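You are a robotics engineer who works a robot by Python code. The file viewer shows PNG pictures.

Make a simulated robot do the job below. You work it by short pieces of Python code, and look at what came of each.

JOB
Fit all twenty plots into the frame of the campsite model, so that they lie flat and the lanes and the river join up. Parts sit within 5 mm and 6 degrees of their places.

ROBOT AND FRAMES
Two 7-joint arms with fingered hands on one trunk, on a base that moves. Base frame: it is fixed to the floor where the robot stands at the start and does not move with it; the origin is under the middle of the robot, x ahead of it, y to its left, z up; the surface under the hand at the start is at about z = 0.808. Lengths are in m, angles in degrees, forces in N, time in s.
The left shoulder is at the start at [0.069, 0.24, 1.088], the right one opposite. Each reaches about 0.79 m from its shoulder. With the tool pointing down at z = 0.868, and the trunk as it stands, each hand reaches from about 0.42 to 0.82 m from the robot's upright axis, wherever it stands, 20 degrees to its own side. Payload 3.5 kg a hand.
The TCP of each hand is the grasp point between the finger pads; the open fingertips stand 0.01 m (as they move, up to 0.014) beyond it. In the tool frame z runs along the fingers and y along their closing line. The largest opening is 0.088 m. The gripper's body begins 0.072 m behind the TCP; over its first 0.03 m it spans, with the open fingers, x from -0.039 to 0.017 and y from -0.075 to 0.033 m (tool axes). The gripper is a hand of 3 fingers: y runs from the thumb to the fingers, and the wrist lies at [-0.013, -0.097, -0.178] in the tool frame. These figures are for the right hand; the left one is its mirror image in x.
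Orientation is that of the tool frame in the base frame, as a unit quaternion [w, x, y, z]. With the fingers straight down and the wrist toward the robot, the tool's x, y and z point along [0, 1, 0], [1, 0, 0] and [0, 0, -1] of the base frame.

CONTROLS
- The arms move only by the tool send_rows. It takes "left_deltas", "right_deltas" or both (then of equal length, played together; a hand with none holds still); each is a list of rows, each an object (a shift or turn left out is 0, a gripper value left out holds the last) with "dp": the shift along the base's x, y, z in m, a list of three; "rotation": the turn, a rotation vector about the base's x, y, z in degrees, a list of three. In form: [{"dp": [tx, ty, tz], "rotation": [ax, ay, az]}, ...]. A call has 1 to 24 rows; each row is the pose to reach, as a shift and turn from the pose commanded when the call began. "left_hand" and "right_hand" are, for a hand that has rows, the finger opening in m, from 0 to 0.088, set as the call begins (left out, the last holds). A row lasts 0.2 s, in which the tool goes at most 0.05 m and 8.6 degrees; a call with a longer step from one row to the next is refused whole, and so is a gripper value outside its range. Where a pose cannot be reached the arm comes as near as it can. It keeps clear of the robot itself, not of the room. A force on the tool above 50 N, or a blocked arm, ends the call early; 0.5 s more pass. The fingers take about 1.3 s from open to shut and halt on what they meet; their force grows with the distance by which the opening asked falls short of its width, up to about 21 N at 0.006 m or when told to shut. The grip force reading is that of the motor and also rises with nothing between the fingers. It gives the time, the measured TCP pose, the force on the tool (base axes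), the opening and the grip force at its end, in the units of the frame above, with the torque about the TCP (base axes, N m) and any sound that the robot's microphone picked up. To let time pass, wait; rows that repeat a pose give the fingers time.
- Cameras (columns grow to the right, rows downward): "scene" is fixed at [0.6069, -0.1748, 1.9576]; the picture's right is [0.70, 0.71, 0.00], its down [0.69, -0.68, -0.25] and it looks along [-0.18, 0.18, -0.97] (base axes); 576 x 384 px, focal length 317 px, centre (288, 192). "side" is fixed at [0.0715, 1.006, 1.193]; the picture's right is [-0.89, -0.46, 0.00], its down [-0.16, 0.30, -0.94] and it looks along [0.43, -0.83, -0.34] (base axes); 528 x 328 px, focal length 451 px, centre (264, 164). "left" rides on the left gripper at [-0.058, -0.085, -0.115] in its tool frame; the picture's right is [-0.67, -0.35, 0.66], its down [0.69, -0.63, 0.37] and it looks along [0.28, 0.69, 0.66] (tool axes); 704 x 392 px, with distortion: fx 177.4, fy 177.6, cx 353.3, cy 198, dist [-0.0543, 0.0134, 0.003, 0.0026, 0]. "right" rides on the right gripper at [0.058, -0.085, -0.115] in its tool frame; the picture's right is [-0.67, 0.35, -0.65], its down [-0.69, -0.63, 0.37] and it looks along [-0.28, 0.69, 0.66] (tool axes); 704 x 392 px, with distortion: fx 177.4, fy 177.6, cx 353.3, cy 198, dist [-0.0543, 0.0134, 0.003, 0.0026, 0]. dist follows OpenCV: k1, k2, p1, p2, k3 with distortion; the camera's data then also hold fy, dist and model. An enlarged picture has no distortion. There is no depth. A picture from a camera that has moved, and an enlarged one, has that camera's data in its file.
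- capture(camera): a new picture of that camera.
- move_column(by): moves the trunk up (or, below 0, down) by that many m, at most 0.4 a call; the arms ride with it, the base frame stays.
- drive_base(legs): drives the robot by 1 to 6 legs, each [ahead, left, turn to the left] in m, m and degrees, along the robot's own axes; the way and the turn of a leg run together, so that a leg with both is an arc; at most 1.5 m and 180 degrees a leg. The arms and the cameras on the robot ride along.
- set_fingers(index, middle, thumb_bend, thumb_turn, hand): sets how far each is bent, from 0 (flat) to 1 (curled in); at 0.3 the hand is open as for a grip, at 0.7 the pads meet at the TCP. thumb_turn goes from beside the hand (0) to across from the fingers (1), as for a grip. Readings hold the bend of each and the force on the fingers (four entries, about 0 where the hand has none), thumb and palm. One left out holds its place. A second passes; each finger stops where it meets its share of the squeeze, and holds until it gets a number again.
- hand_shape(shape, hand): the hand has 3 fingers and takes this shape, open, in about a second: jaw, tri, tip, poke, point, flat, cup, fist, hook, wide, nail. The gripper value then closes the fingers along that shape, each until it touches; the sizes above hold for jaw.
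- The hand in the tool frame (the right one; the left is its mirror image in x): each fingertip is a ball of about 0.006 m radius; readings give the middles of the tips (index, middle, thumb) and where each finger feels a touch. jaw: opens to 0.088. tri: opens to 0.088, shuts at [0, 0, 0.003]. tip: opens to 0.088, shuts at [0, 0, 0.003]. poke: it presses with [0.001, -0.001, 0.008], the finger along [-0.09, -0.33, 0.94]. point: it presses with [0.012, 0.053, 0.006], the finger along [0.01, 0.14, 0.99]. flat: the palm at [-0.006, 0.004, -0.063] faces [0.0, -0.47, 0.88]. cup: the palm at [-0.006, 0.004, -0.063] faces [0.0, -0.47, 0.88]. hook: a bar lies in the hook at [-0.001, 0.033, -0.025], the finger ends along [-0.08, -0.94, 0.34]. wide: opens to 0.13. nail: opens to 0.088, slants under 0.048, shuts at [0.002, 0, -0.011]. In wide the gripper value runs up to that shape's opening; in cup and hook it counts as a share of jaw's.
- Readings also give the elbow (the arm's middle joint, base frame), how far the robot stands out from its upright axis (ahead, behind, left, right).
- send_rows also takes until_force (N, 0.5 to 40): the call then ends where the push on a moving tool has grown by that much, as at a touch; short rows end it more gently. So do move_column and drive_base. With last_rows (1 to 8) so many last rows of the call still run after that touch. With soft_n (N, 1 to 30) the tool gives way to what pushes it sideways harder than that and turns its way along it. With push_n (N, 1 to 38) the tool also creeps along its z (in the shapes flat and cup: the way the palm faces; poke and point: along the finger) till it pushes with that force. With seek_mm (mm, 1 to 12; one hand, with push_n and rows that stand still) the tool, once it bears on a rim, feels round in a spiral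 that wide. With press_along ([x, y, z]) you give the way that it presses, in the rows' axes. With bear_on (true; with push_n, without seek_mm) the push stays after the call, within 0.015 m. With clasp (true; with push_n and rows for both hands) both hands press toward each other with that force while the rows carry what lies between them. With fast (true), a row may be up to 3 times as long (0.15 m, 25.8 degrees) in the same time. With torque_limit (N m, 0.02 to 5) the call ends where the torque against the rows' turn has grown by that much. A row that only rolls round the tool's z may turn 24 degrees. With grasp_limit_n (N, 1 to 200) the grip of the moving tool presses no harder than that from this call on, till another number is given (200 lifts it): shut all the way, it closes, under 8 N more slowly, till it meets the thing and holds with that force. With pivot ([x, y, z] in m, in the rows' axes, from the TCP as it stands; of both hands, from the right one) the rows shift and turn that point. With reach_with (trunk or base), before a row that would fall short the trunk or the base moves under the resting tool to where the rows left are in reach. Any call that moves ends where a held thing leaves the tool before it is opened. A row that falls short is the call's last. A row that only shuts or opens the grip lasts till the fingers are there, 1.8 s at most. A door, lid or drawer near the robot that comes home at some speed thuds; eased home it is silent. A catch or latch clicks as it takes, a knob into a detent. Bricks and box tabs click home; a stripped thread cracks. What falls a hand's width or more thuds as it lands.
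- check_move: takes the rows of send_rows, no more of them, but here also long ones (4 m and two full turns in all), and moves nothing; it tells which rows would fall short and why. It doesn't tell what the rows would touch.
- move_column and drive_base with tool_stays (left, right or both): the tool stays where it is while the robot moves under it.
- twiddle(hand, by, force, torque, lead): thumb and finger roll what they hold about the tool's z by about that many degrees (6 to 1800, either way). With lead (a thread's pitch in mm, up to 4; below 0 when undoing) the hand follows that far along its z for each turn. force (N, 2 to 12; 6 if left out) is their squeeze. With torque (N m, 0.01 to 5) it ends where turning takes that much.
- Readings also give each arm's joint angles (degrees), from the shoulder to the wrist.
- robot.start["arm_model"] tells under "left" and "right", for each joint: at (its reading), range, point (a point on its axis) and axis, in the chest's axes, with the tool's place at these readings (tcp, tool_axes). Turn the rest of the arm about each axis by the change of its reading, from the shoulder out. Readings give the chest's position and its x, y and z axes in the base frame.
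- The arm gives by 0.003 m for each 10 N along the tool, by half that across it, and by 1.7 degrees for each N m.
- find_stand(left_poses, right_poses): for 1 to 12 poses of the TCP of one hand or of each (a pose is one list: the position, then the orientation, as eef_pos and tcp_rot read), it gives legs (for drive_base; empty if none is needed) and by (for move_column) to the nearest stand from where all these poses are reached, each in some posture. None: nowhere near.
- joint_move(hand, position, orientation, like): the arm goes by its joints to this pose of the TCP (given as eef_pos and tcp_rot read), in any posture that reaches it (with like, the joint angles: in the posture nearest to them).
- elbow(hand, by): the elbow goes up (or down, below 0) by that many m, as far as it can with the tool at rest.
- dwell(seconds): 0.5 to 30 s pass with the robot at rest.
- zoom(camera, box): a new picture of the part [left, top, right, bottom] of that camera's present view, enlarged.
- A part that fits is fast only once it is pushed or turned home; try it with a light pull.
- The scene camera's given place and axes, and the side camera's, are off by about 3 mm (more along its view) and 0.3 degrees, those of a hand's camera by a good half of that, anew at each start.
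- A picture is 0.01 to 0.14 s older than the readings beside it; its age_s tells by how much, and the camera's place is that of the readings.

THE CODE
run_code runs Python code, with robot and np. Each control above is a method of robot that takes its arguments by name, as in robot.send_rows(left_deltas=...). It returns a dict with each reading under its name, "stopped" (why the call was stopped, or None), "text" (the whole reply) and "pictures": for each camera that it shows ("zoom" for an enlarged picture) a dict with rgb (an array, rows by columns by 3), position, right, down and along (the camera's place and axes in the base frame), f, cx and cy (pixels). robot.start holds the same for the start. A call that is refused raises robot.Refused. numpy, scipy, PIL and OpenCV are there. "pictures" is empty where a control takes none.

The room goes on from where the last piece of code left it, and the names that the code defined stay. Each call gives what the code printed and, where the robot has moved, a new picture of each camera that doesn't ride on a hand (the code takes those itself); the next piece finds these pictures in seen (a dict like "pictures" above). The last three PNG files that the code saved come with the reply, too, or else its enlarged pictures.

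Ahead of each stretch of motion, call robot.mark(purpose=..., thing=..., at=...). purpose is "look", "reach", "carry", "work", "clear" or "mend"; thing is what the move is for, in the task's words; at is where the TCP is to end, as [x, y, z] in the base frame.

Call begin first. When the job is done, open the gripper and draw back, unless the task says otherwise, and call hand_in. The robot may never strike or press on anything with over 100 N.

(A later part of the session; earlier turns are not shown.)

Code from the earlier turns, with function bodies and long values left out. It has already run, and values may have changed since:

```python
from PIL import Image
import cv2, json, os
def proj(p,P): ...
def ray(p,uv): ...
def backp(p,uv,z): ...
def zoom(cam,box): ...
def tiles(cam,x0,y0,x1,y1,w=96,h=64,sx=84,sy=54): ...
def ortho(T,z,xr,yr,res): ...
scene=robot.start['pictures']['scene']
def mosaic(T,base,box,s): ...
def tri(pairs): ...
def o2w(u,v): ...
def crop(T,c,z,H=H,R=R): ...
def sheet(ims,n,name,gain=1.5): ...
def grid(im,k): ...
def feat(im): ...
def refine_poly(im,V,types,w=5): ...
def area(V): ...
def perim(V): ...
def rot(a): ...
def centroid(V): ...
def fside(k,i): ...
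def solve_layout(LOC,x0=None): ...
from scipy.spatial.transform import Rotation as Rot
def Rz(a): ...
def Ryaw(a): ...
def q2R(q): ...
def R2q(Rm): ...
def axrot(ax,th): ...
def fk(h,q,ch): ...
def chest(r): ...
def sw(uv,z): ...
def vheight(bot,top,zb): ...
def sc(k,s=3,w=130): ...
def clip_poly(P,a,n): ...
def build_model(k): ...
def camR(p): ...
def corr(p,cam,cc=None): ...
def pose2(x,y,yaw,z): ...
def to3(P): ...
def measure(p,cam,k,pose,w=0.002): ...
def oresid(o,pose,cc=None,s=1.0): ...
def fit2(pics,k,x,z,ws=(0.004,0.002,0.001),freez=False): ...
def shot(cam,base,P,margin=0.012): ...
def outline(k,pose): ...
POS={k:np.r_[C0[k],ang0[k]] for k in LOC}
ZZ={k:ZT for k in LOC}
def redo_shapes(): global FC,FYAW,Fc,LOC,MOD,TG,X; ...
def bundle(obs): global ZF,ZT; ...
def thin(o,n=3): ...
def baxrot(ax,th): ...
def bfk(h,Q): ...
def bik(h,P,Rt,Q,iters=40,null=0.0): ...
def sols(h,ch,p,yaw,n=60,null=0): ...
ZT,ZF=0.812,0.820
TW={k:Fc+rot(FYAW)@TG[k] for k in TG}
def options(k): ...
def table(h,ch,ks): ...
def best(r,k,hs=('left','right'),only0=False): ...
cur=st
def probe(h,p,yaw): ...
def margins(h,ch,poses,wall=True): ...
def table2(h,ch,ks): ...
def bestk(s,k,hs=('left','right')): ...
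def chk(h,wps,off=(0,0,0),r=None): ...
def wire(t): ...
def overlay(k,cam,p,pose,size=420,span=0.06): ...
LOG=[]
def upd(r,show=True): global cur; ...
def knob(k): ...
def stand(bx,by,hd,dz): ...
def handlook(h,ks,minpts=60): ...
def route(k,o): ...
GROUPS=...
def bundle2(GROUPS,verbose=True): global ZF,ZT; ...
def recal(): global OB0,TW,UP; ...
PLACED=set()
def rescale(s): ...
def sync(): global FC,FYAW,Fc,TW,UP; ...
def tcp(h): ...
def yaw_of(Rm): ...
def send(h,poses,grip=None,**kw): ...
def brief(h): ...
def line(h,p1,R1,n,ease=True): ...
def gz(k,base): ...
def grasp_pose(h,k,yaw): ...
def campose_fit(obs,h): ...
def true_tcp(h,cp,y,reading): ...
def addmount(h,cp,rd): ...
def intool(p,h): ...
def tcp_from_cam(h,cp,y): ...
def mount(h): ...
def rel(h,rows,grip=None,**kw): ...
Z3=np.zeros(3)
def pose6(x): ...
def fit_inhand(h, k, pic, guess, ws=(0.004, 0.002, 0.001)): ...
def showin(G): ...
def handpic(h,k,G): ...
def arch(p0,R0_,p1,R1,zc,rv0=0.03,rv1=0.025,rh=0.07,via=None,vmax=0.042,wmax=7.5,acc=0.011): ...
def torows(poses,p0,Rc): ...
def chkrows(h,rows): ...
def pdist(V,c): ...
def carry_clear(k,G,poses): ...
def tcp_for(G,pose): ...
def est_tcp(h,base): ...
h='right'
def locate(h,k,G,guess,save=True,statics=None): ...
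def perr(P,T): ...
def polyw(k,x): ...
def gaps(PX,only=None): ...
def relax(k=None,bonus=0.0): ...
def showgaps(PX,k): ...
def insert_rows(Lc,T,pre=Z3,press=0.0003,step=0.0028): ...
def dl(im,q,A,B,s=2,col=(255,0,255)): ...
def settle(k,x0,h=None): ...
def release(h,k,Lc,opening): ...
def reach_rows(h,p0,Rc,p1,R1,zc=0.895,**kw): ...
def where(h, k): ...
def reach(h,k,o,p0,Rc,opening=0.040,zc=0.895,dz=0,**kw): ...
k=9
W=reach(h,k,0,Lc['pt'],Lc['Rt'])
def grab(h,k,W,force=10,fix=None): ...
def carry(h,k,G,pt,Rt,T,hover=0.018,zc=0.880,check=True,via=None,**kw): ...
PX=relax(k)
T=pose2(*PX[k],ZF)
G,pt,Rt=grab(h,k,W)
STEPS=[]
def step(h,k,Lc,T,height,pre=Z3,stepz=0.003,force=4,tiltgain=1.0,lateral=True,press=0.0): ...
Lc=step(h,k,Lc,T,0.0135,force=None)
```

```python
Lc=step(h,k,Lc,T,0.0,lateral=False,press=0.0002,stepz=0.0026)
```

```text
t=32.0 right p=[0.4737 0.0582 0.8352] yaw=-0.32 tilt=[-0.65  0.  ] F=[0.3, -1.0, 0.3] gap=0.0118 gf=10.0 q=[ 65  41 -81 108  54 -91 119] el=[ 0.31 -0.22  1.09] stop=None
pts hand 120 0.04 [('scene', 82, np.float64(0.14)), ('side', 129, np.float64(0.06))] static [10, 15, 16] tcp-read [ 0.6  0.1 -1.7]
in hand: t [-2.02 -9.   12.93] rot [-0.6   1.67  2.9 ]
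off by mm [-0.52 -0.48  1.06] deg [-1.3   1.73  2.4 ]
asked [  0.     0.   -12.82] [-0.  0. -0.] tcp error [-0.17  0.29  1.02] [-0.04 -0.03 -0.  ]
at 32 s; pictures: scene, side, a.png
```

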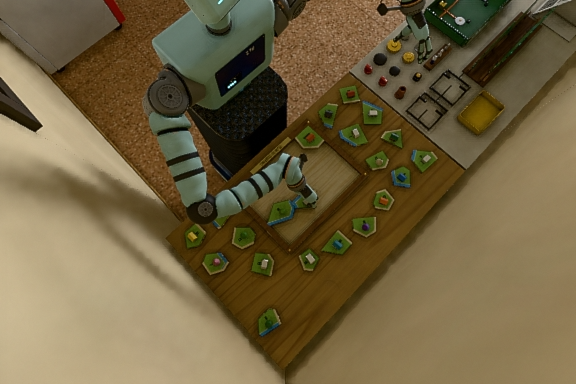

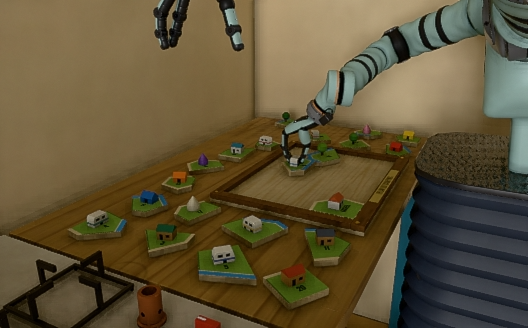

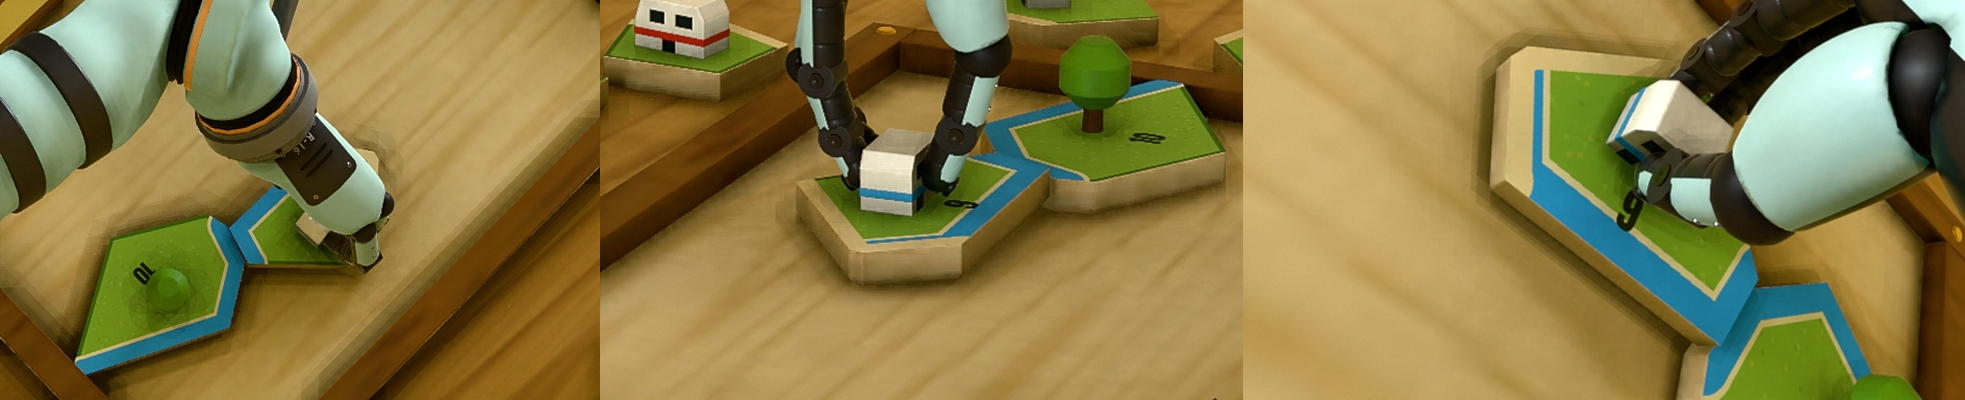

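```python
x,n,e=settle(10,POS[10]); print('10 moved',((x-POS[10])*[1000,1000,57.3]).round(2),n,e)
P=Lc['P']; V=outline(9,P); print((V*1000).round(2)); print(((V-P[0][:,2]*0.012)*1000).round(2)); print((polyw(10,x)*1000).round(2))
showgaps({10:x,9:np.r_[P[1][:2],np.arctan2(P[0][1,0],P[0][0,0])]},9)
print(cur['text'])
c=V[3:5].mean(0); base=robot.capture(camera=h)['pictures'][h]
uv=proj(corr(base,h),c); pz=zoom(h,[uv[0]-58,uv[1]-33,uv[0]+58,uv[1]+33]); Image.fromarray(cv2.resize(np.clip(pz['rgb']*1.7,0,255).astype(np.uint8),None,fx=2,fy=2,interpolation=cv2.INTER_CUBIC)).save('a.png')
uv=proj(corr(scene,'scene'),c); pz=zoom('scene',[uv[0]-15,uv[1]-10,uv[0]+15,uv[1]+10]); Image.fromarray(cv2.resize(np.clip(pz['rgb']*1.7,0,255).astype(np.uint8),None,fx=2,fy=2,interpolation=cv2.INTER_CUBIC)).save('b.png')
```

```text
10 moved [-0.13 -0.04  0.12] 235 0.08035292963480545
[[462.89 107.05 819.71]
 [467.87 106.08 819.59]
 [510.21  56.26 819.49]
 [458.69   5.52 822.21]
 [435.69  12.35 822.73]
 [436.26  88.73 820.93]]
[[462.54 106.77 807.72]
 [467.51 105.8  807.59]
 [509.85  55.98 807.49]
 [458.33   5.24 810.21]
 [435.33  12.07 810.74]
 [435.9   88.45 808.94]]
[[ 477.43  -28.45]
 [ 438.49 -107.25]
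 [ 429.08 -106.88]
 [ 390.38  -40.7 ]
 [ 420.12    9.86]
 [ 432.88   13.3 ]
 [ 456.15    5.54]]
gaps of 9 {10: [0.72, -0.09]} | later {}
clock: 32.0
left_eef_pos: [0.4006, 0.5324, 1.1458]
left_tcp_rot: [-0.002, 0.707, 0.708, -0.001]
left_force: [-0.1, -0.8, -0.3]
left_moment: [-0.01, -0.02, 0.0]
left_finger_gap: 0.0877
left_grasp_force: 0.0
left_shape: jaw
left_bend: [0.3, 0.3, 0.3, 0.97]
left_finger forces: [0.0, 0.0, 0.1, 0.0, 0.1, 0.1]
left_fingertips: [[-0.0045, 0.049, 0.0017], [0.009, 0.0502, 0.0029], [-0.0005, -0.0505, 0.0014]]
left_joint angles: [-8.2, 98.2, 36.6, 120.7, 114.7, -88.5, 60.6]
left_elbow: [0.0588, 0.6742, 1.2401]
right_eef_pos: [0.4737, 0.0582, 0.8352]
right_tcp_rot: [0.004, 0.709, 0.705, -0.004]
right_force: [0.3, -1.0, 0.3]
right_moment: [0.01, 0.0, -0.01]
right_finger_gap: 0.0118
right_grasp_force: 10.0
right_shape: jaw
right_bend: [0.65, 0.65, 0.63, 1.0]
right_finger forces: [6.2, 3.3, 0.0, 0.1, 9.4, 0.0]
right_fingertips: [[0.0052, 0.0111, 0.0046], [-0.009, 0.0115, 0.0031], [-0.0011, -0.0154, 0.002]]
right_touch: [[0.0053, 0.007, 0.0043], [-0.0099, 0.0078, 0.0033], [-0.0004, -0.0109, 0.0017]]
right_joint angles: [65.2, 41.0, -81.1, 108.0, 53.9, -91.0, 118.6]
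right_elbow: [0.3122, -0.2239, 1.089]
right joints allow a turn about the tool's z of: [40.0, -60.0]
trunk travel left (down, up): [-0.266, 0.189]
robot x, y, heading: [-0.0013, 0.1396, 0.1]
stands out: [0.518, 0.23, 0.608, 0.423]
chest position: [0.0018, 0.1384, 1.1895]
chest axes: [[0.9951, 0.0012, -0.0986], [-0.0013, 1.0, -0.0012], [0.0986, 0.0013, 0.9951]]
at 32 s; pictures: a.png, b.png
```

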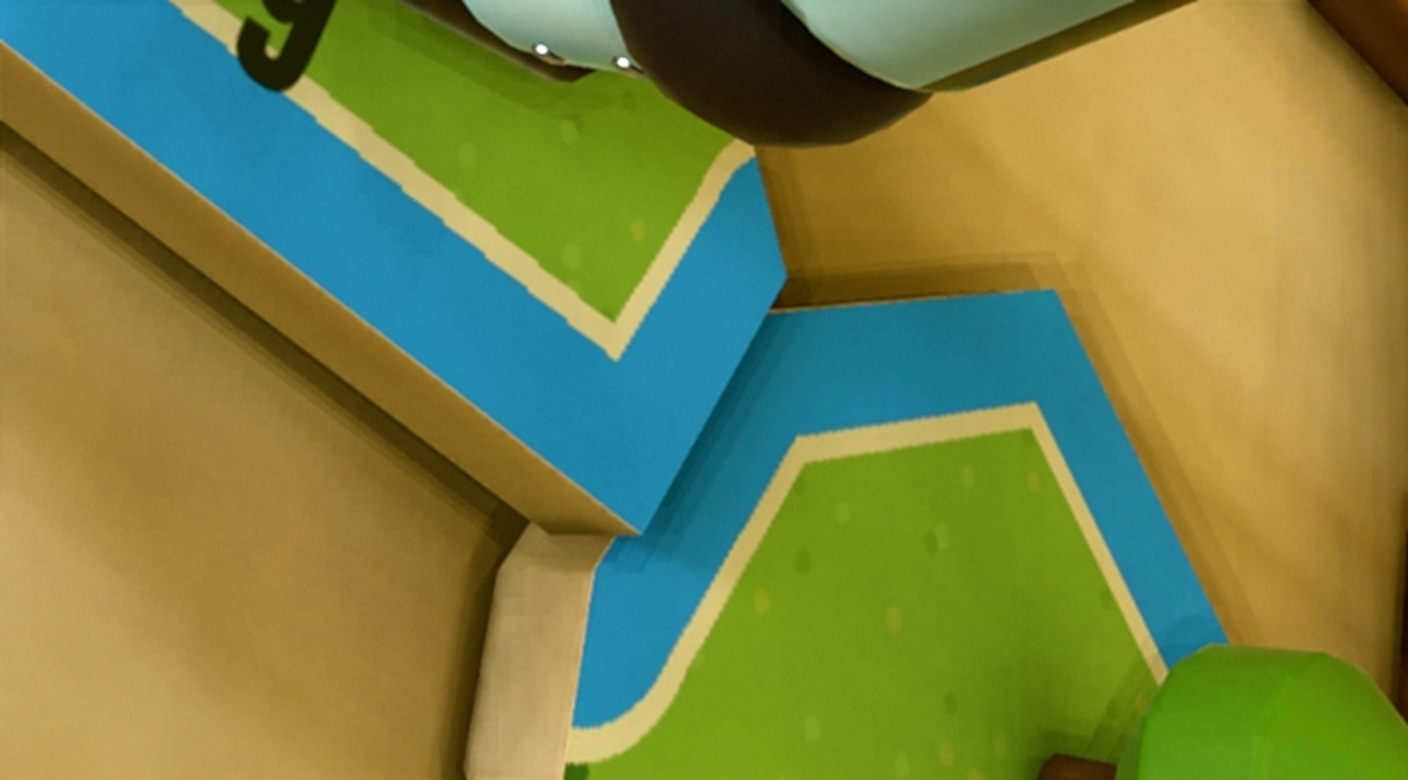

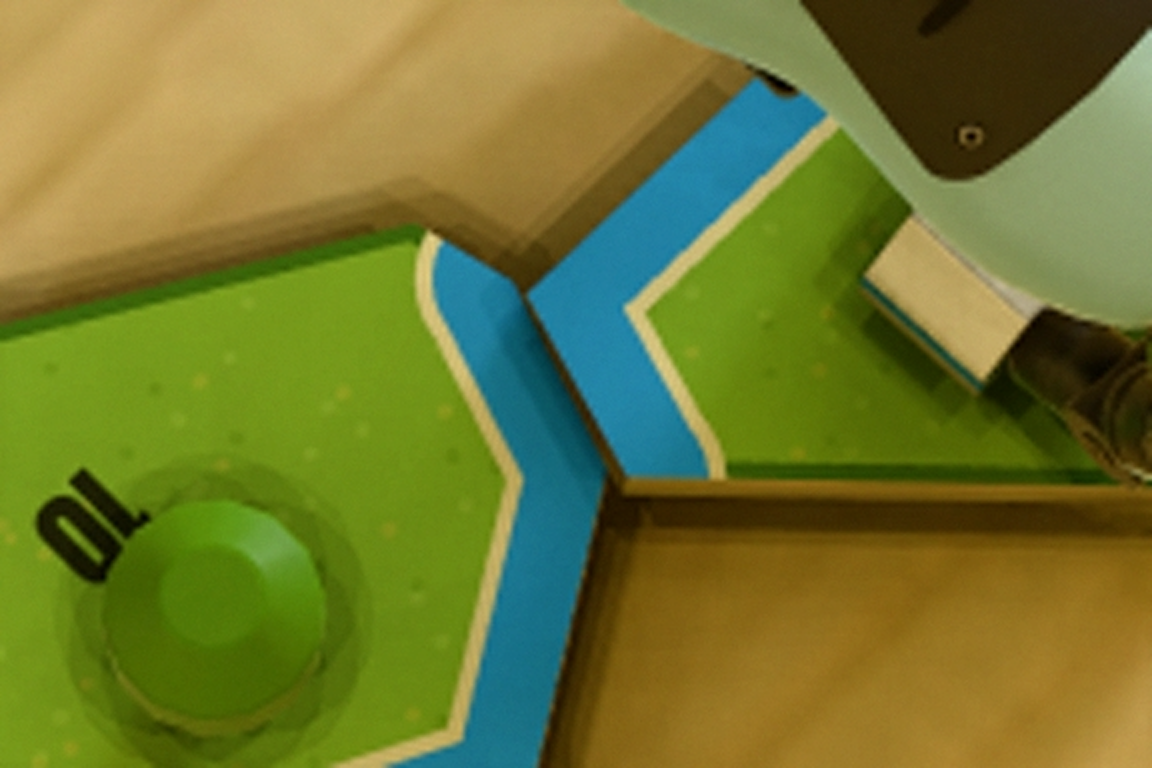

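```python
POS[10]=x
PX=relax(k); T=pose2(*PX[k],ZF)
robot.mark(purpose='carry',thing='plot 9',at=[float(v) for v in tcp_for(Lc['G'],T)[0]])
Lc=step(h,k,Lc,T,0.0,pre=np.array([0,0.0003,0]),force=None)
print(cur['right_fingertips'],cur['right_finger forces'])
```

```text
t=32.8 right p=[0.4742 0.0557 0.834 ] yaw=-2.76 tilt=[ 0.13 -1.46] F=[0.5, -0.1, 0.3] gap=0.0117 gf=9.9 q=[ 64  41 -81 108  52 -93 122] el=[ 0.31 -0.22  1.08] stop=None
pts hand 120 0.04 [('scene', 80, np.float64(0.12)), ('side', 125, np.float64(0.05))] static [10, 15, 16, 13] tcp-read [ 0.1  1.3 -0.4]
in hand: t [-2.28 -8.94 13.06] rot [-0.17  1.58  4.06]
off by mm [ 0.31 -1.2  -0.39] deg [0.1  0.12 1.22]
asked [ 0.19  0.08 -0.75] [ 1.3  -1.73 -2.37] tcp error [ 0.31 -1.16 -0.3 ] [-0.32  0.21  0.06]
[[0.0048, 0.0102, 0.0041], [-0.009, 0.0115, 0.0031], [-0.0011, -0.0154, 0.002]] [5.9, 3.3, 0.1, 0.0, 9.6, 0.0]
at 33 s; pictures: scene, side, a.png
```

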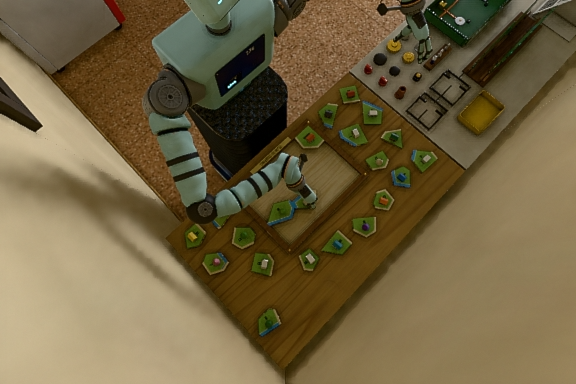

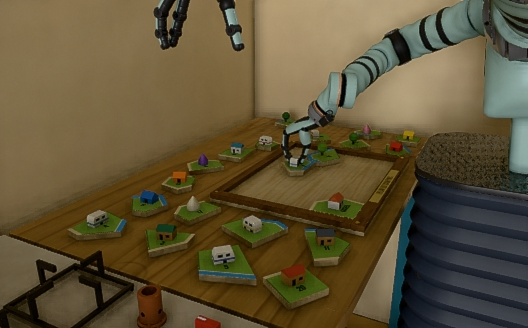

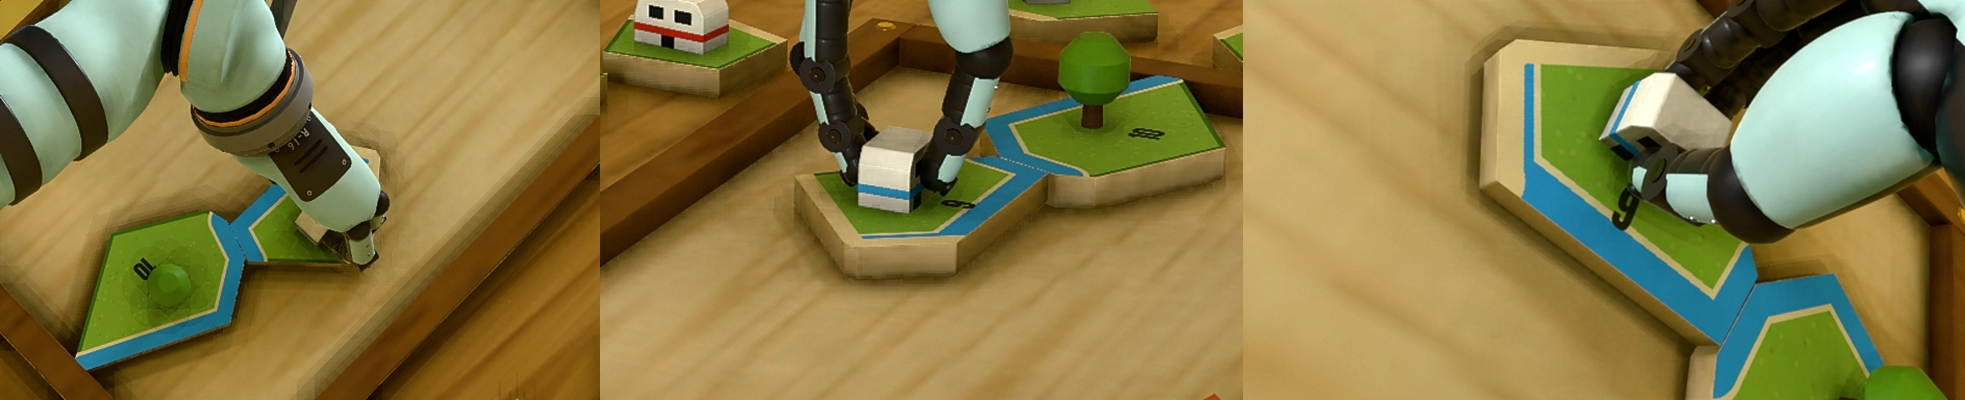

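```python
def recheck(ks):
    for j in ks:
        x,n,e=settle(j,POS[j]); d=(x-POS[j])*[1000,1000,57.3]
        ok=n>90 and e<0.2
        print(j,'moved',d.round(2),n,round(e,2),'' if ok else 'UNSURE','off nominal',((x-np.r_[TW[j],FYAW])*[1000,1000,57.3]).round(2))
        if ok: POS[j]=x
recheck([10])
PX=relax(k); T=pose2(*PX[k],ZF); perr(Lc['P'],T)
Lc=step(h,k,Lc,T,0.0,force=None,tiltgain=0,press=-0.0002)
```

```text
10 moved [-0.1   0.02  0.09] 235 0.07  off nominal [-0.6  -0.23  0.36]
off by mm [ 0.31 -1.2  -0.39] deg [0.1  0.12 1.2 ]
t=33.3 right p=[0.4733 0.0569 0.8331] yaw=-3.65 tilt=[ 0.2  -1.38] F=[0.1, -0.8, 1.1] gap=0.0117 gf=9.5 q=[ 64  40 -81 108  53 -94 123] el=[ 0.31 -0.22  1.08] stop=None
pts hand 121 0.04 [('scene', 80, np.float64(0.14)), ('side', 128, np.float64(0.04))] static [10, 15, 16, 13] tcp-read [ 0.   1.  -0.4]
in hand: t [-2.26 -8.85 13.09] rot [-0.18  1.48  4.14]
off by mm [-0.16 -0.29 -0.39] deg [-0.01  0.09  0.35]
asked [-0.28  1.01  0.59] [-0.  -0.  -1.2] tcp error [-0.24 -0.25 -0.57] [-0.09  0.07  0.26]
at 33 s; pictures: scene, side, a.png
```

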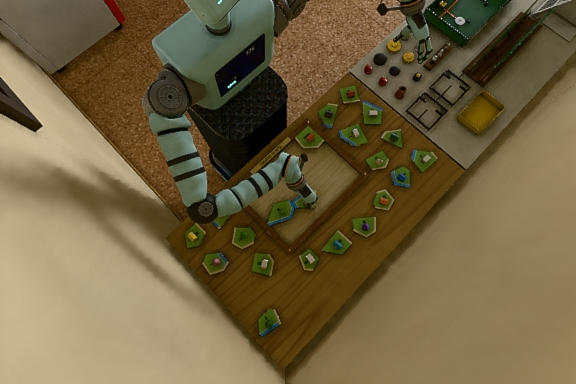

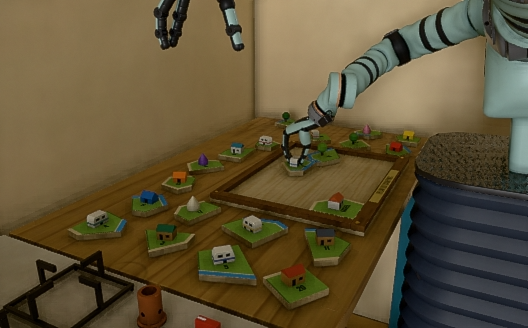

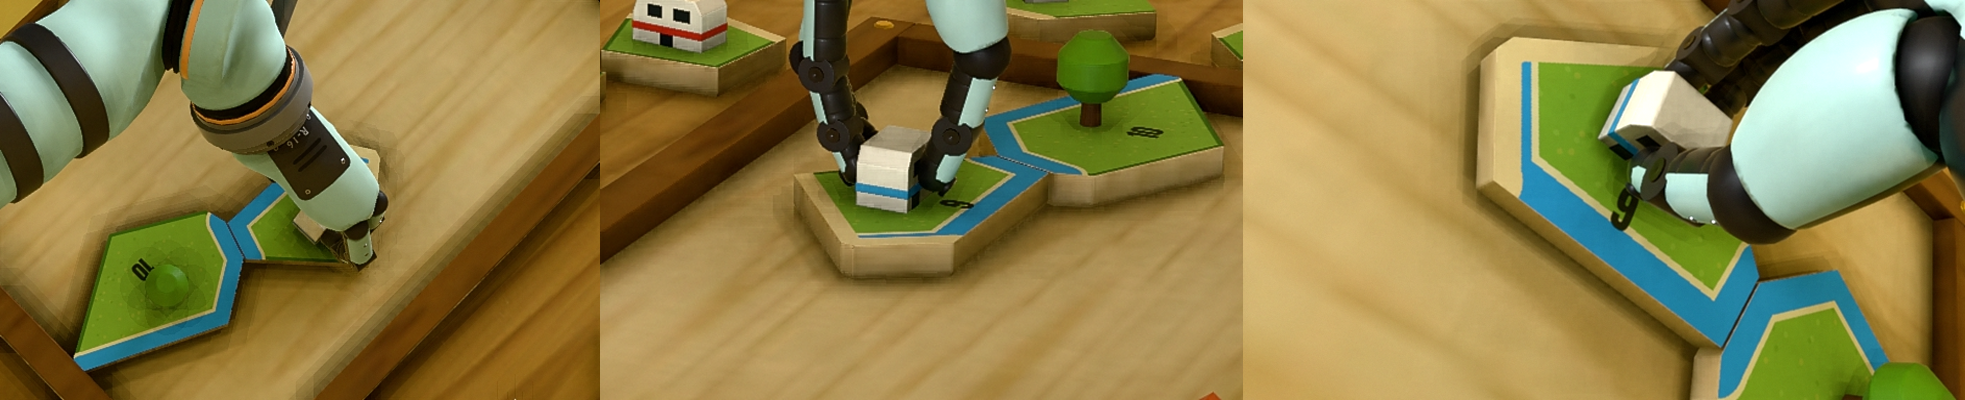

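```python
release(h,k,Lc,0.036)
def grasp_pose(h,k,yaw):
    Rm=Ryaw(yaw); sx=-0.002 if h=='right' else 0.002
    return np.r_[knob(k),gz(k,ZT)]-Rm@[sx,-0.0015,0],Rm
k=15; W=reach(h,k,90,Lc['pt'],Lc['Rt'],opening=0.046)
```

```text
t=34.9 right p=[0.4735 0.0572 0.8332] yaw=-3.81 tilt=[ 0.2  -1.39] F=[-0.1, -0.6, -0.8] gap=0.0357 gf=0.0 q=[ 64  40 -81 108  53 -94 123] el=[ 0.31 -0.22  1.08] stop=None
shift on release [ 0.08  0.06 -0.18] 81 0.13 off target [-0.08 -0.24  0.16]
gaps of 9 {10: [0.73, 0.88]} | later {}
t=37.6 right p=[0.6611 0.0187 0.8235] yaw=4.21 tilt=[0.32 0.17] F=[-0.4, -0.6, 0.1] gap=0.0442 gf=0.0 q=[ 71  29 -74  55  62 -53  66] el=[ 0.34 -0.16  1.09] stop=None
seen [(15, 160), (18, 119), (16, 209)] knob foot in tool [-2.6 -2.9 10.8] yaw diff 89.74
tcp off plan [ 1.35  0.61 -0.68]
at 38 s; pictures: scene, side, b.png
```

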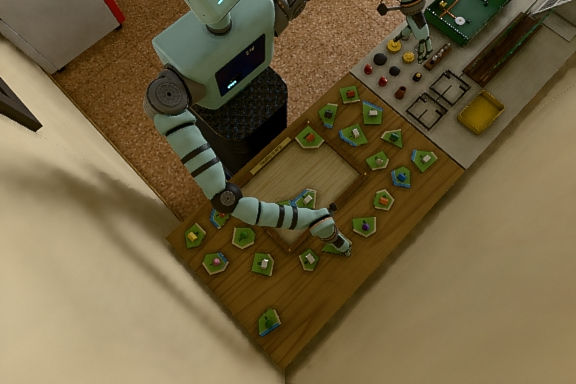

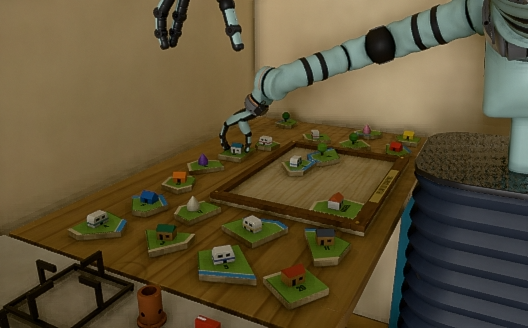

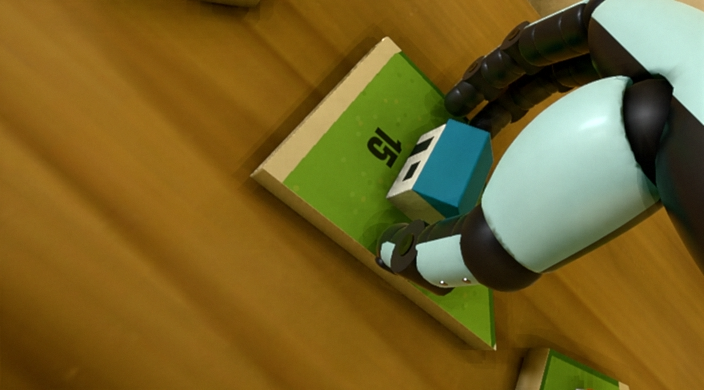

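```python
def best_pre(k,x,cap=2.2):
    fixed={j:POS[j] for j in list(PLACED)+[0]}; best=(-9,None)
    for dx in np.arange(-2.5,2.51,0.25):
        for dy in np.arange(-2.5,2.51,0.25):
            g=[v[2] for v in gaps({**fixed,k:x+[dx/1000,dy/1000,0]},k)]
            s=min(g+[cap])-0.15*np.hypot(dx,dy)
            if s>best[0]: best=(s,np.array([dx,dy,0])/1000,min(g+[9]))
    print('pre',best[1]*1000,'clearance',round(best[2],2)); return best[1]
recheck([9,10]); PX=relax(k); showgaps(PX,k); T=pose2(*PX[k],ZF); pre=best_pre(k,PX[k],1.8)
G,pt,Rt=grab(h,k,W,force=14)
if cur['right_finger_gap']>0.015: Lc=carry(h,k,G,pt,Rt,(T[0],T[1]+pre),hover=0.026)
```

```text
9 moved [-0.05  0.08  0.22] 185 0.12  off nominal [-0.05 -0.46  0.48]
10 moved [-0.13 -0.22 -0.13] 58 0.07 UNSURE off nominal [-0.73 -0.45  0.23]
gaps of 15 {10: [0.92, 0.45], -1: [0.85, 0.67]} | later {14: [1.59, 1.24], 20: [0.71, 0.59]}
pre [-2.5   1.25  0.  ] clearance 1.92
t=39.1 right p=[0.6611 0.0186 0.8233] yaw=4.21 tilt=[0.32 0.17] F=[0.2, -0.2, 0.1] gap=0.024 gf=14.2 q=[ 71  29 -74  55  62 -53  66] el=[ 0.34 -0.15  1.09] stop=None
[[0.0048, 0.0171, 0.0032], [-0.0101, 0.0167, 0.0032], [0.0012, -0.019, 0.0022]] [[0.0053, 0.0138, 0.003], [-0.0105, 0.0133, 0.0024], [-0.0001, -0.0156, 0.0021]] [5.6, 4.5, 0.0, 0.1, 10.1, 0.0]
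in hand: t [ 3.43 -2.9  10.84] rot [ -0.18  -0.26 -89.74]
in hand: t [ 3.55 -1.52 10.48] rot [ -0.18  -0.18 -91.34]
188 0.02
18 rows, clearance (np.float64(0.0126), 10) OK
t=43.2 right p=[ 0.3696 -0.0739  0.8571] yaw=91.49 tilt=[0.22 0.46] F=[0.4, -1.0, -1.2] gap=0.0233 gf=14.2 q=[ 50  75 -68 114 120 -52 -45] el=[ 0.2  -0.36  1.15] stop=None
pts hand 188 0.04 [('scene', 100, np.float64(0.06)), ('side', 154, np.float64(0.05))] static [] tcp-read [-0.1  1.1 -0.1]
in hand: t [ 3.79 -0.94 10.6 ] rot [ 2.000e-02 -1.000e-01 -9.178e+01]
off by mm [-4.14  2.12 26.57] deg [ 0.28  0.39 -0.35]
tcp off plan [-3.86  1.52  0.68]
at 43 s; pictures: scene, side, b.png, a.png
```

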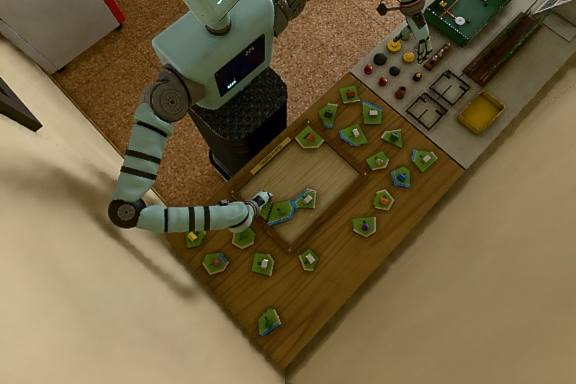

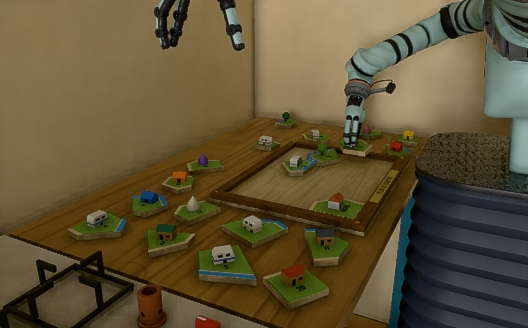

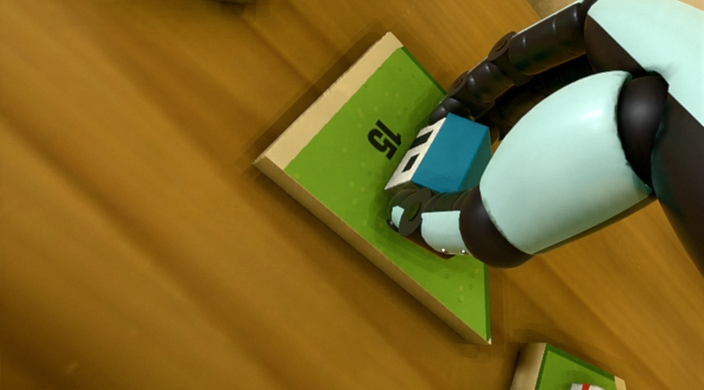

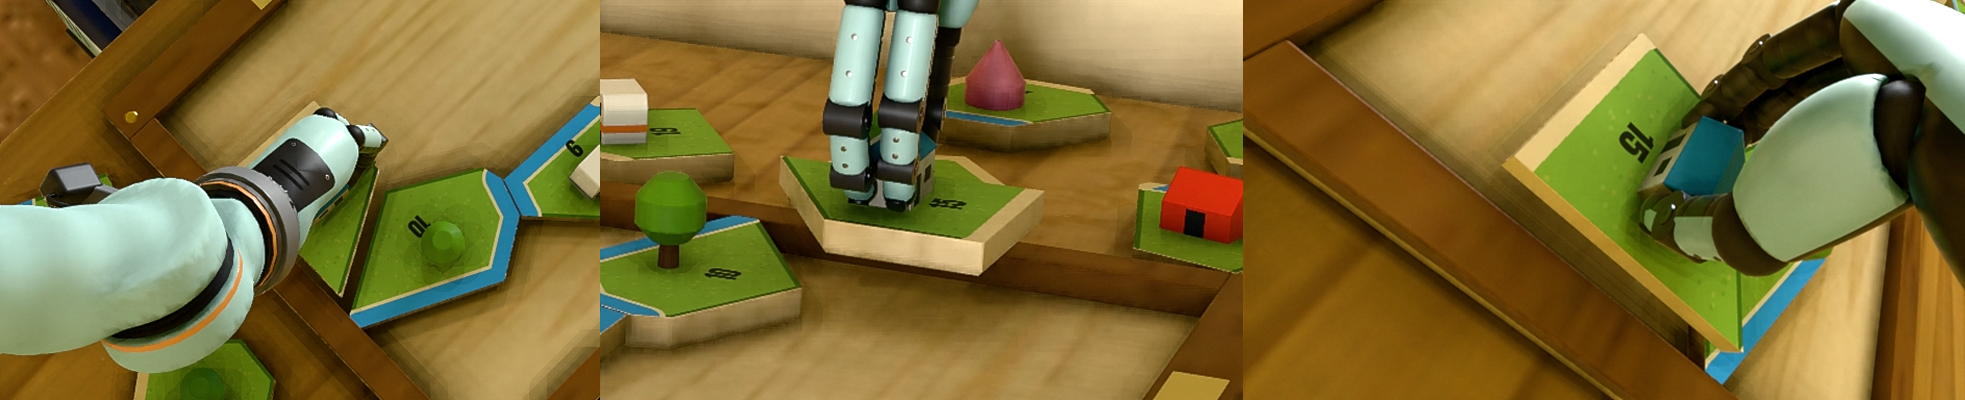

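```python
print(cur['stands out'],cur['right_elbow'])
def step(h,k,Lc,T,height,pre=Z3,stepz=0.003,force=4,tiltgain=1.0,yawgain=1.0,early=None,press=0.0):
    # move the held plot to T+pre at the given height; the offset 'early' is taken out in the first rows, the rest along the way
    P=Lc['P']; pt,Rt=Lc['pt'],Lc['Rt']; Tt=(T[0],T[1]+pre+[0,0,height-press])
    rv=Rot.from_matrix(Tt[0]@P[0].T).as_rotvec(); rv[:2]*=tiltgain; rv[2]*=yawgain
    dR=Rot.from_rotvec(rv).as_matrix(); d=Tt[1]-P[1]; comp=(dR-np.eye(3))@(pt-P[1]); rv=np.degrees(rv)
    e=Z3 if early is None else np.r_[early[:2],0]
    n=max(1,int(np.ceil(abs(d[2])/stepz))); rows=[]; m=2 if np.abs(rv).max()>2 else 1
    n=max(n,m)
    for i in range(1,n+1):
        a=min(1,i/m); rows.append(((d-e)*i/n+(e+comp)*a,rv*a))
    q0=np.array(cur[h+'_joint angles']); kw={'until_force':force} if force else {}
    rel(h,rows,**kw); L2=locate(h,k,Lc['G'],None); showin(L2['G']); perr(L2['P'],T)
    err=(L2['pt']-pt-rows[-1][0])*1000; print('asked',(rows[-1][0]*1000).round(2),rv.round(2),'tcp error',err.round(2),(np.degrees(Rot.from_matrix(L2['Rt']@Rt.T).as_rotvec())-rv).round(2))
    STEPS.append((h,k,rows,err,q0,np.array(cur[h+'_joint angles']))); return L2
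ZP=ZF-0.0003
T=pose2(*PX[k],ZP); recheck([10])
Lc=step(h,k,Lc,T,0.0145,pre=pre,force=None,stepz=0.004,tiltgain=0)
```

```text
[0.464, 0.23, 0.607, 0.569] [0.1994, -0.3612, 1.1457]
10 moved [ 0.01  0.   -0.  ] 235 0.07  off nominal [-0.59 -0.23  0.36]
t=44.9 right p=[ 0.376  -0.0765  0.8454] yaw=91.49 tilt=[0.22 0.46] F=[0.5, 0.6, -1.2] gap=0.0222 gf=13.9 q=[ 50  74 -70 111 121 -51 -48] el=[ 0.2  -0.36  1.14] stop=None
pts hand 189 0.03 [('scene', 100, np.float64(0.06)), ('side', 170, np.float64(0.05))] static [] tcp-read [-0.9  1.6 -0.6]
in hand: t [ 3.65 -1.46 10.58] rot [  1.     1.15 -90.92]
off by mm [-1.16  0.52 14.19] deg [0.1  1.82 0.5 ]
asked [  4.14  -2.1  -12.37] [-0.   -0.    0.35] tcp error [ 1.19 -0.23 -0.33] [-0.    0.02 -0.36]
at 45 s; pictures: scene, side, a.png
```

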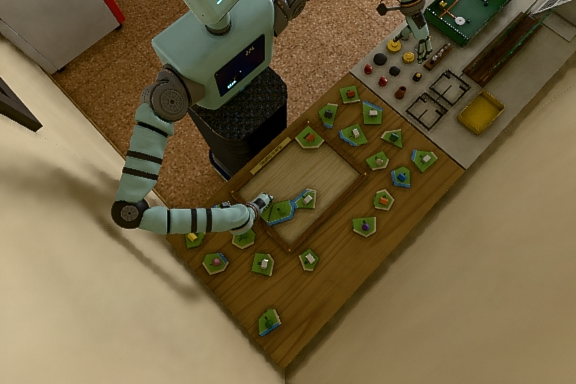

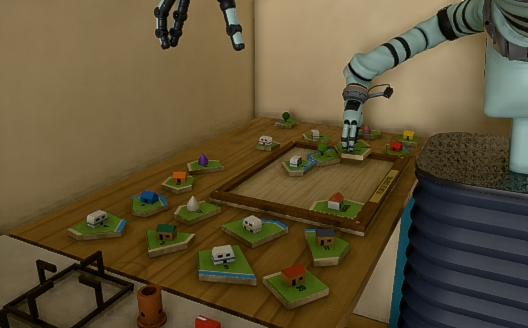

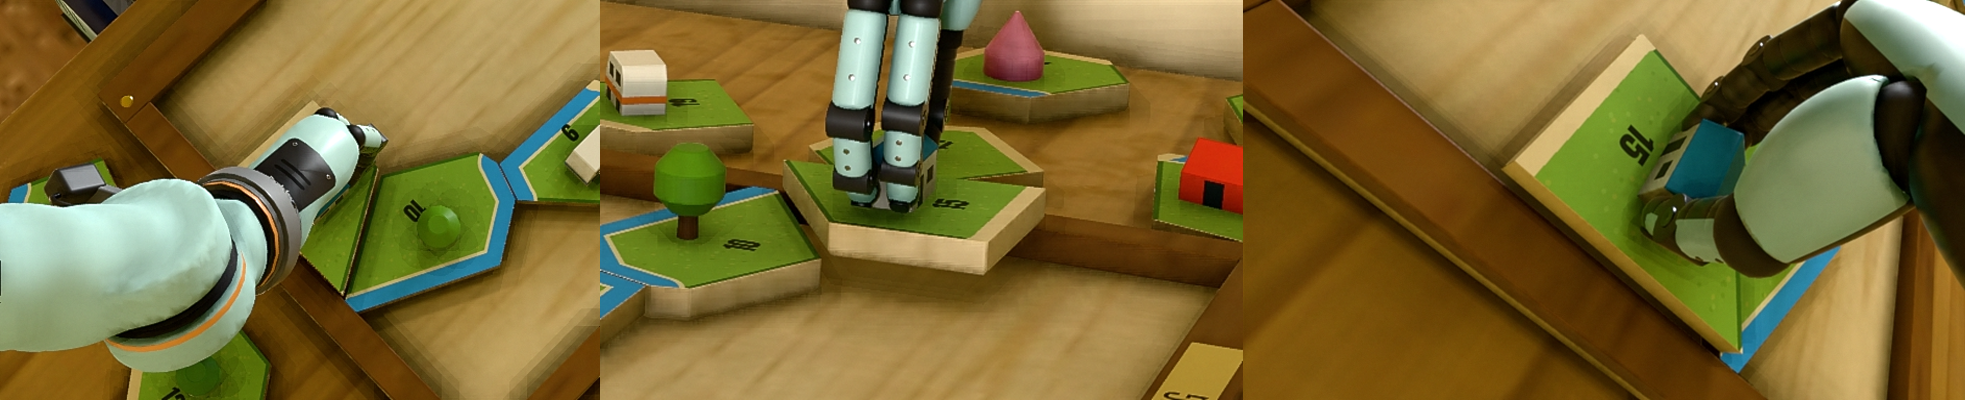

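```python
for r in LOG[4:]:
    print(r['clock'],r['right_finger_gap'],r['right_grasp_force'],r['right_bend'],r['right_finger forces'],(np.array(r['right_fingertips'])*1000).round(1).tolist(),r['robot x, y, heading'],r['stands out'][3])
a=zoom('scene',[70,170,190,250]); Image.fromarray(a['rgb']).save('a.png')
b=zoom('side',[330,0,528,123]); Image.fromarray(b['rgb']).save('b.png')
a2=zoom('scene',[200,290,340,384]); b2=zoom('side',[200,0,360,130]); qa=corr(a2,'scene'); qb=corr(b2,'side')
d1=ray(qa,(351,378)); d2=ray(qb,(200,200)); t=np.linalg.solve(np.array([d1[:2],-d2[:2]]).T,qb['position'][:2]-qa['position'][:2]); print('wall corner',qa['position']+t[0]*d1)
```

```text
10.0 0.0443 0.1 [0.49, 0.49, 0.5, 1.0] [0.0, 0.0, 0.1, 0.0, 0.1, 0.0] [[4.9, 29.5, 4.0], [-8.6, 29.5, 2.9], [-0.3, -29.4, 3.2]] [-0.0013, 0.1396, 0.1] 0.459
11.9 0.0177 7.0 [0.63, 0.62, 0.61, 1.0] [6.2, 3.1, 0.0, 0.1, 8.7, 0.0] [[5.1, 13.1, 3.0], [-9.9, 15.4, 3.2], [0.4, -16.7, 1.8]] [-0.0013, 0.1396, 0.1] 0.459
15.2 0.0162 6.5 [0.63, 0.62, 0.61, 1.0] [3.4, 2.8, 0.0, 0.0, 5.9, 0.0] [[5.5, 13.1, 3.7], [-10.4, 14.8, 4.0], [0.4, -16.7, 1.8]] [-0.0013, 0.1396, 0.1] 0.47
17.4 0.0184 9.5 [0.65, 0.63, 0.6, 1.0] [5.7, 3.9, 0.0, 0.0, 9.3, 0.0] [[3.9, 11.6, 3.1], [-8.7, 14.2, 2.5], [-0.1, -16.5, 2.2]] [-0.0013, 0.1396, 0.1] 0.455
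18.0 0.0181 6.9 [0.65, 0.62, 0.6, 1.0] [3.8, 3.5, 0.0, 0.0, 6.7, 0.0] [[5.4, 12.3, 2.8], [-8.7, 15.2, 2.8], [-0.1, -16.5, 2.2]] [-0.0013, 0.1395, 0.1] 0.453
19.5 0.0172 6.7 [0.64, 0.62, 0.6, 1.0] [3.5, 2.9, 0.0, 0.0, 5.9, 0.0] [[5.4, 12.3, 2.8], [-8.7, 15.2, 2.8], [-0.1, -16.5, 2.2]] [-0.0013, 0.1396, 0.1] 0.461
20.9 0.0383 0.1 [0.52, 0.52, 0.53, 1.0] [0.0, 0.0, 0.1, 0.0, 0.0, 0.0] [[4.5, 26.2, 4.0], [-8.4, 25.7, 4.3], [0.1, -26.3, 3.0]] [-0.0013, 0.1396, 0.1] 0.461
24.1 0.0384 0.1 [0.52, 0.52, 0.53, 1.0] [0.0, 0.0, 0.0, 0.0, 0.1, 0.0] [[4.5, 26.2, 4.0], [-8.4, 25.7, 4.3], [0.1, -26.3, 3.0]] [-0.0013, 0.1396, 0.1] 0.537
25.7 0.014 9.6 [0.66, 0.65, 0.62, 1.0] [6.5, 2.8, 0.0, 0.0, 9.2, 0.0] [[4.5, 11.1, 3.2], [-8.2, 11.7, 3.2], [-0.1, -14.9, 1.5]] [-0.0013, 0.1396, 0.1] 0.537
29.8 0.0133 9.8 [0.66, 0.65, 0.63, 1.0] [6.6, 2.9, 0.0, 0.0, 9.4, 0.1] [[4.5, 11.1, 3.2], [-8.2, 11.7, 3.2], [-0.1, -14.9, 1.5]] [-0.0013, 0.1396, 0.1] 0.424
30.7 0.0133 9.9 [0.66, 0.65, 0.63, 1.0] [6.5, 2.9, 0.0, 0.0, 9.5, 0.1] [[4.5, 11.1, 3.2], [-8.2, 11.7, 3.2], [-0.1, -14.9, 1.5]] [-0.0013, 0.1396, 0.1] 0.425
32.0 0.0118 10.0 [0.65, 0.65, 0.63, 1.0] [6.2, 3.3, 0.0, 0.1, 9.4, 0.0] [[5.2, 11.1, 4.6], [-9.0, 11.5, 3.1], [-1.1, -15.4, 2.0]] [-0.0013, 0.1396, 0.1] 0.423
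32.8 0.0117 9.9 [0.65, 0.65, 0.63, 1.0] [5.9, 3.3, 0.1, 0.0, 9.6, 0.0] [[4.8, 10.2, 4.1], [-9.0, 11.5, 3.1], [-1.1, -15.4, 2.0]] [-0.0013, 0.1396, 0.1] 0.423
33.3 0.0117 9.5 [0.65, 0.65, 0.63, 1.0] [6.1, 3.5, 0.0, 0.1, 9.4, 0.0] [[4.8, 10.2, 4.1], [-9.0, 11.5, 3.1], [-1.1, -15.4, 2.0]] [-0.0013, 0.1396, 0.1] 0.421
34.9 0.0357 0.0 [0.54, 0.54, 0.54, 1.0] [0.0, 0.0, 0.0, 0.0, 0.0, 0.0] [[4.7, 24.2, 3.5], [-9.2, 23.7, 4.1], [-0.4, -25.3, 1.7]] [-0.0013, 0.1396, 0.1] 0.42
37.6 0.0442 0.0 [0.49, 0.49, 0.51, 1.0] [0.0, 0.0, 0.0, 0.0, 0.0, 0.0] [[4.2, 29.6, 3.0], [-10.6, 29.0, 2.4], [-0.8, -29.0, 2.2]] [-0.0013, 0.1396, 0.1] 0.359
39.1 0.024 14.2 [0.6, 0.6, 0.59, 1.0] [5.6, 4.5, 0.0, 0.1, 10.1, 0.0] [[4.8, 17.1, 3.2], [-10.1, 16.7, 3.2], [1.2, -19.0, 2.2]] [-0.0013, 0.1396, 0.1] 0.359
43.2 0.0233 14.2 [0.6, 0.6, 0.59, 1.0] [7.4, 5.7, 0.1, 0.0, 13.2, 0.0] [[4.8, 17.1, 3.2], [-8.9, 16.6, 3.9], [1.2, -18.5, 2.2]] [-0.0013, 0.1396, 0.1] 0.569
44.9 0.0222 13.9 [0.61, 0.6, 0.59, 1.0] [7.1, 5.5, 0.0, 0.0, 12.7, 0.1] [[4.8, 17.1, 3.2], [-9.2, 16.9, 4.0], [-0.3, -18.5, 1.3]] [-0.0013, 0.1396, 0.1] 0.566
wall corner [ 0.84272508 -0.42268936  0.81182215]
at 45 s; pictures: a.png, b.png
```

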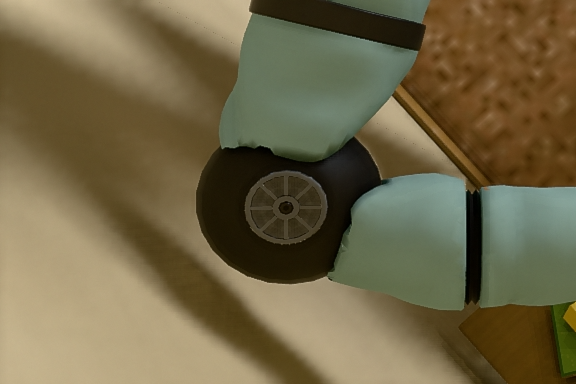

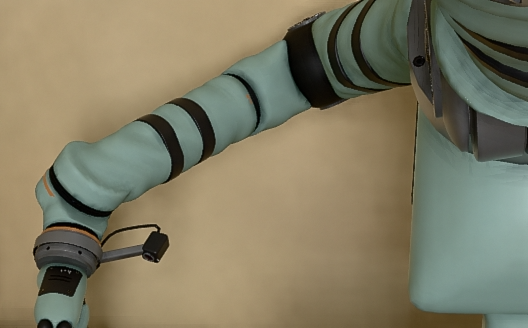

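```python
s1=zoom('scene',[40,60,130,150]); Image.fromarray(s1['rgb']).save('a.png')
qa=corr(a,'scene')
for z in (0,0.06,0.08,0.1): print(z,backp(qa,np.array([[393,96],[468,178]]),z).round(3).tolist(),backp(qa,np.array([[402,88],[478,172]]),z).round(3).tolist())
print(proj(qa,np.array(cur['right_elbow'])),'radius',92/qa['f']*np.linalg.norm(np.array(cur['right_elbow'])-qa['position']))
Image.fromarray(np.clip(a2['rgb']*1.3,0,255).astype(np.uint8)).save('b.png')
```

```text
0 [[-0.374, -0.434, -0.0], [-0.217, -0.433, 0.0]] [[-0.374, -0.418, 0.0], [-0.214, -0.419, -0.0]]
0.06 [[-0.344, -0.426, 0.06], [-0.192, -0.425, 0.06]] [[-0.344, -0.411, 0.06], [-0.189, -0.411, 0.06]]
0.08 [[-0.334, -0.423, 0.08], [-0.184, -0.423, 0.08]] [[-0.334, -0.408, 0.08], [-0.181, -0.409, 0.08]]
0.1 [[-0.324, -0.42, 0.1], [-0.175, -0.42, 0.1]] [[-0.324, -0.406, 0.1], [-0.172, -0.406, 0.1]]
[293.37704517 195.2304508 ] radius 0.056254641657099855
at 45 s; pictures: a.png, b.png
```

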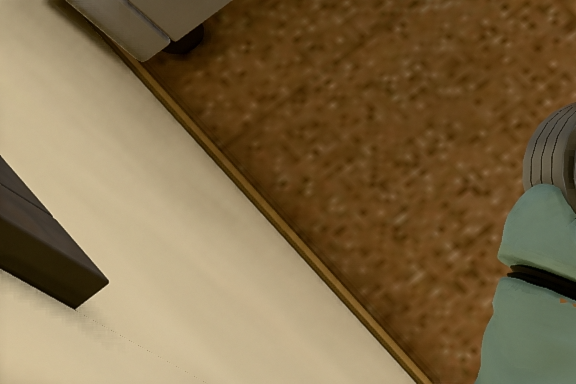

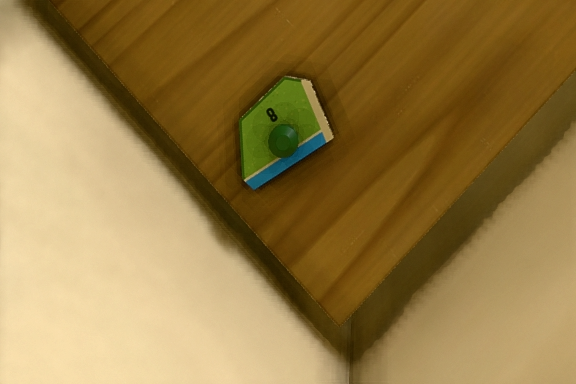

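```python
def step(h,k,Lc,T,height,pre=Z3,stepz=0.003,force=4,tiltgain=1.0,yawgain=1.0,start=None,hold=0,press=0.0):
    # move the held plot to T+pre at the given height; with 'start' it first goes to T+start, then slants in
    P=Lc['P']; pt,Rt=Lc['pt'],Lc['Rt']; Tt=(T[0],T[1]+pre+[0,0,height-press])
    rv=Rot.from_matrix(Tt[0]@P[0].T).as_rotvec(); rv[:2]*=tiltgain; rv[2]*=yawgain
    dR=Rot.from_rotvec(rv).as_matrix(); d=Tt[1]-P[1]; comp=(dR-np.eye(3))@(pt-P[1]); rv=np.degrees(rv)
    e=Z3 if start is None else np.r_[(T[1]+start-P[1])[:2],0]
    n=max(1,int(np.ceil(abs(d[2])/stepz))); rows=[((e+comp)*(i+1)/hold,rv*(i+1)/hold) for i in range(hold)]; m=2 if np.abs(rv).max()>2 else 1
    n=max(n,m if not hold else 1)
    for i in range(1,n+1):
        a=1 if hold else min(1,i/m); rows.append(((d-e)*i/n+(e+comp)*a,rv*a))
    q0=np.array(cur[h+'_joint angles']); kw={'until_force':force} if force else {}
    rel(h,rows,**kw); L2=locate(h,k,Lc['G'],None); showin(L2['G']); perr(L2['P'],T)
    err=(L2['pt']-pt-rows[-1][0])*1000; print('asked',(rows[-1][0]*1000).round(2),rv.round(2),'tcp error',err.round(2),(np.degrees(Rot.from_matrix(L2['Rt']@Rt.T).as_rotvec())-rv).round(2),(np.array(cur[h+'_fingertips'])*1000).round(1).tolist())
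    STEPS.append((h,k,rows,err,q0,np.array(cur[h+'_joint angles']))); return L2
Lc=step(h,k,Lc,T,0.0,pre=pre*0.2,start=pre,hold=1,stepz=0.003)
recheck([10])
```

```text
t=46.4 right p=[ 0.3753 -0.0763  0.8306] yaw=91.49 tilt=[ 0.13 -1.37] F=[0.1, 0.7, -0.6] gap=0.0221 gf=13.3 q=[ 49  73 -70 110 117 -48 -49] el=[ 0.2  -0.36  1.13] stop=None
pts hand 189 0.03 [('scene', 104, np.float64(0.07)), ('side', 171, np.float64(0.06))] static [10] tcp-read [ 0.   1.  -0.3]
in hand: t [ 3.65 -1.53 10.6 ] rot [  1.02   0.93 -90.95]
off by mm [0.24 0.36 0.3 ] deg [ 0.15 -0.09  0.52]
asked [  0.34  -0.28 -14.08] [-0.1  -1.82 -0.5 ] tcp error [0.73 0.21 0.32] [0.01 0.04 0.55] [[4.8, 17.1, 3.2], [-9.2, 16.9, 4.0], [-0.3, -18.5, 1.3]]
10 moved [ 0.  0. -0.] 235 0.07  off nominal [-0.59 -0.23  0.35]
at 46 s; pictures: scene, side, a.png
```

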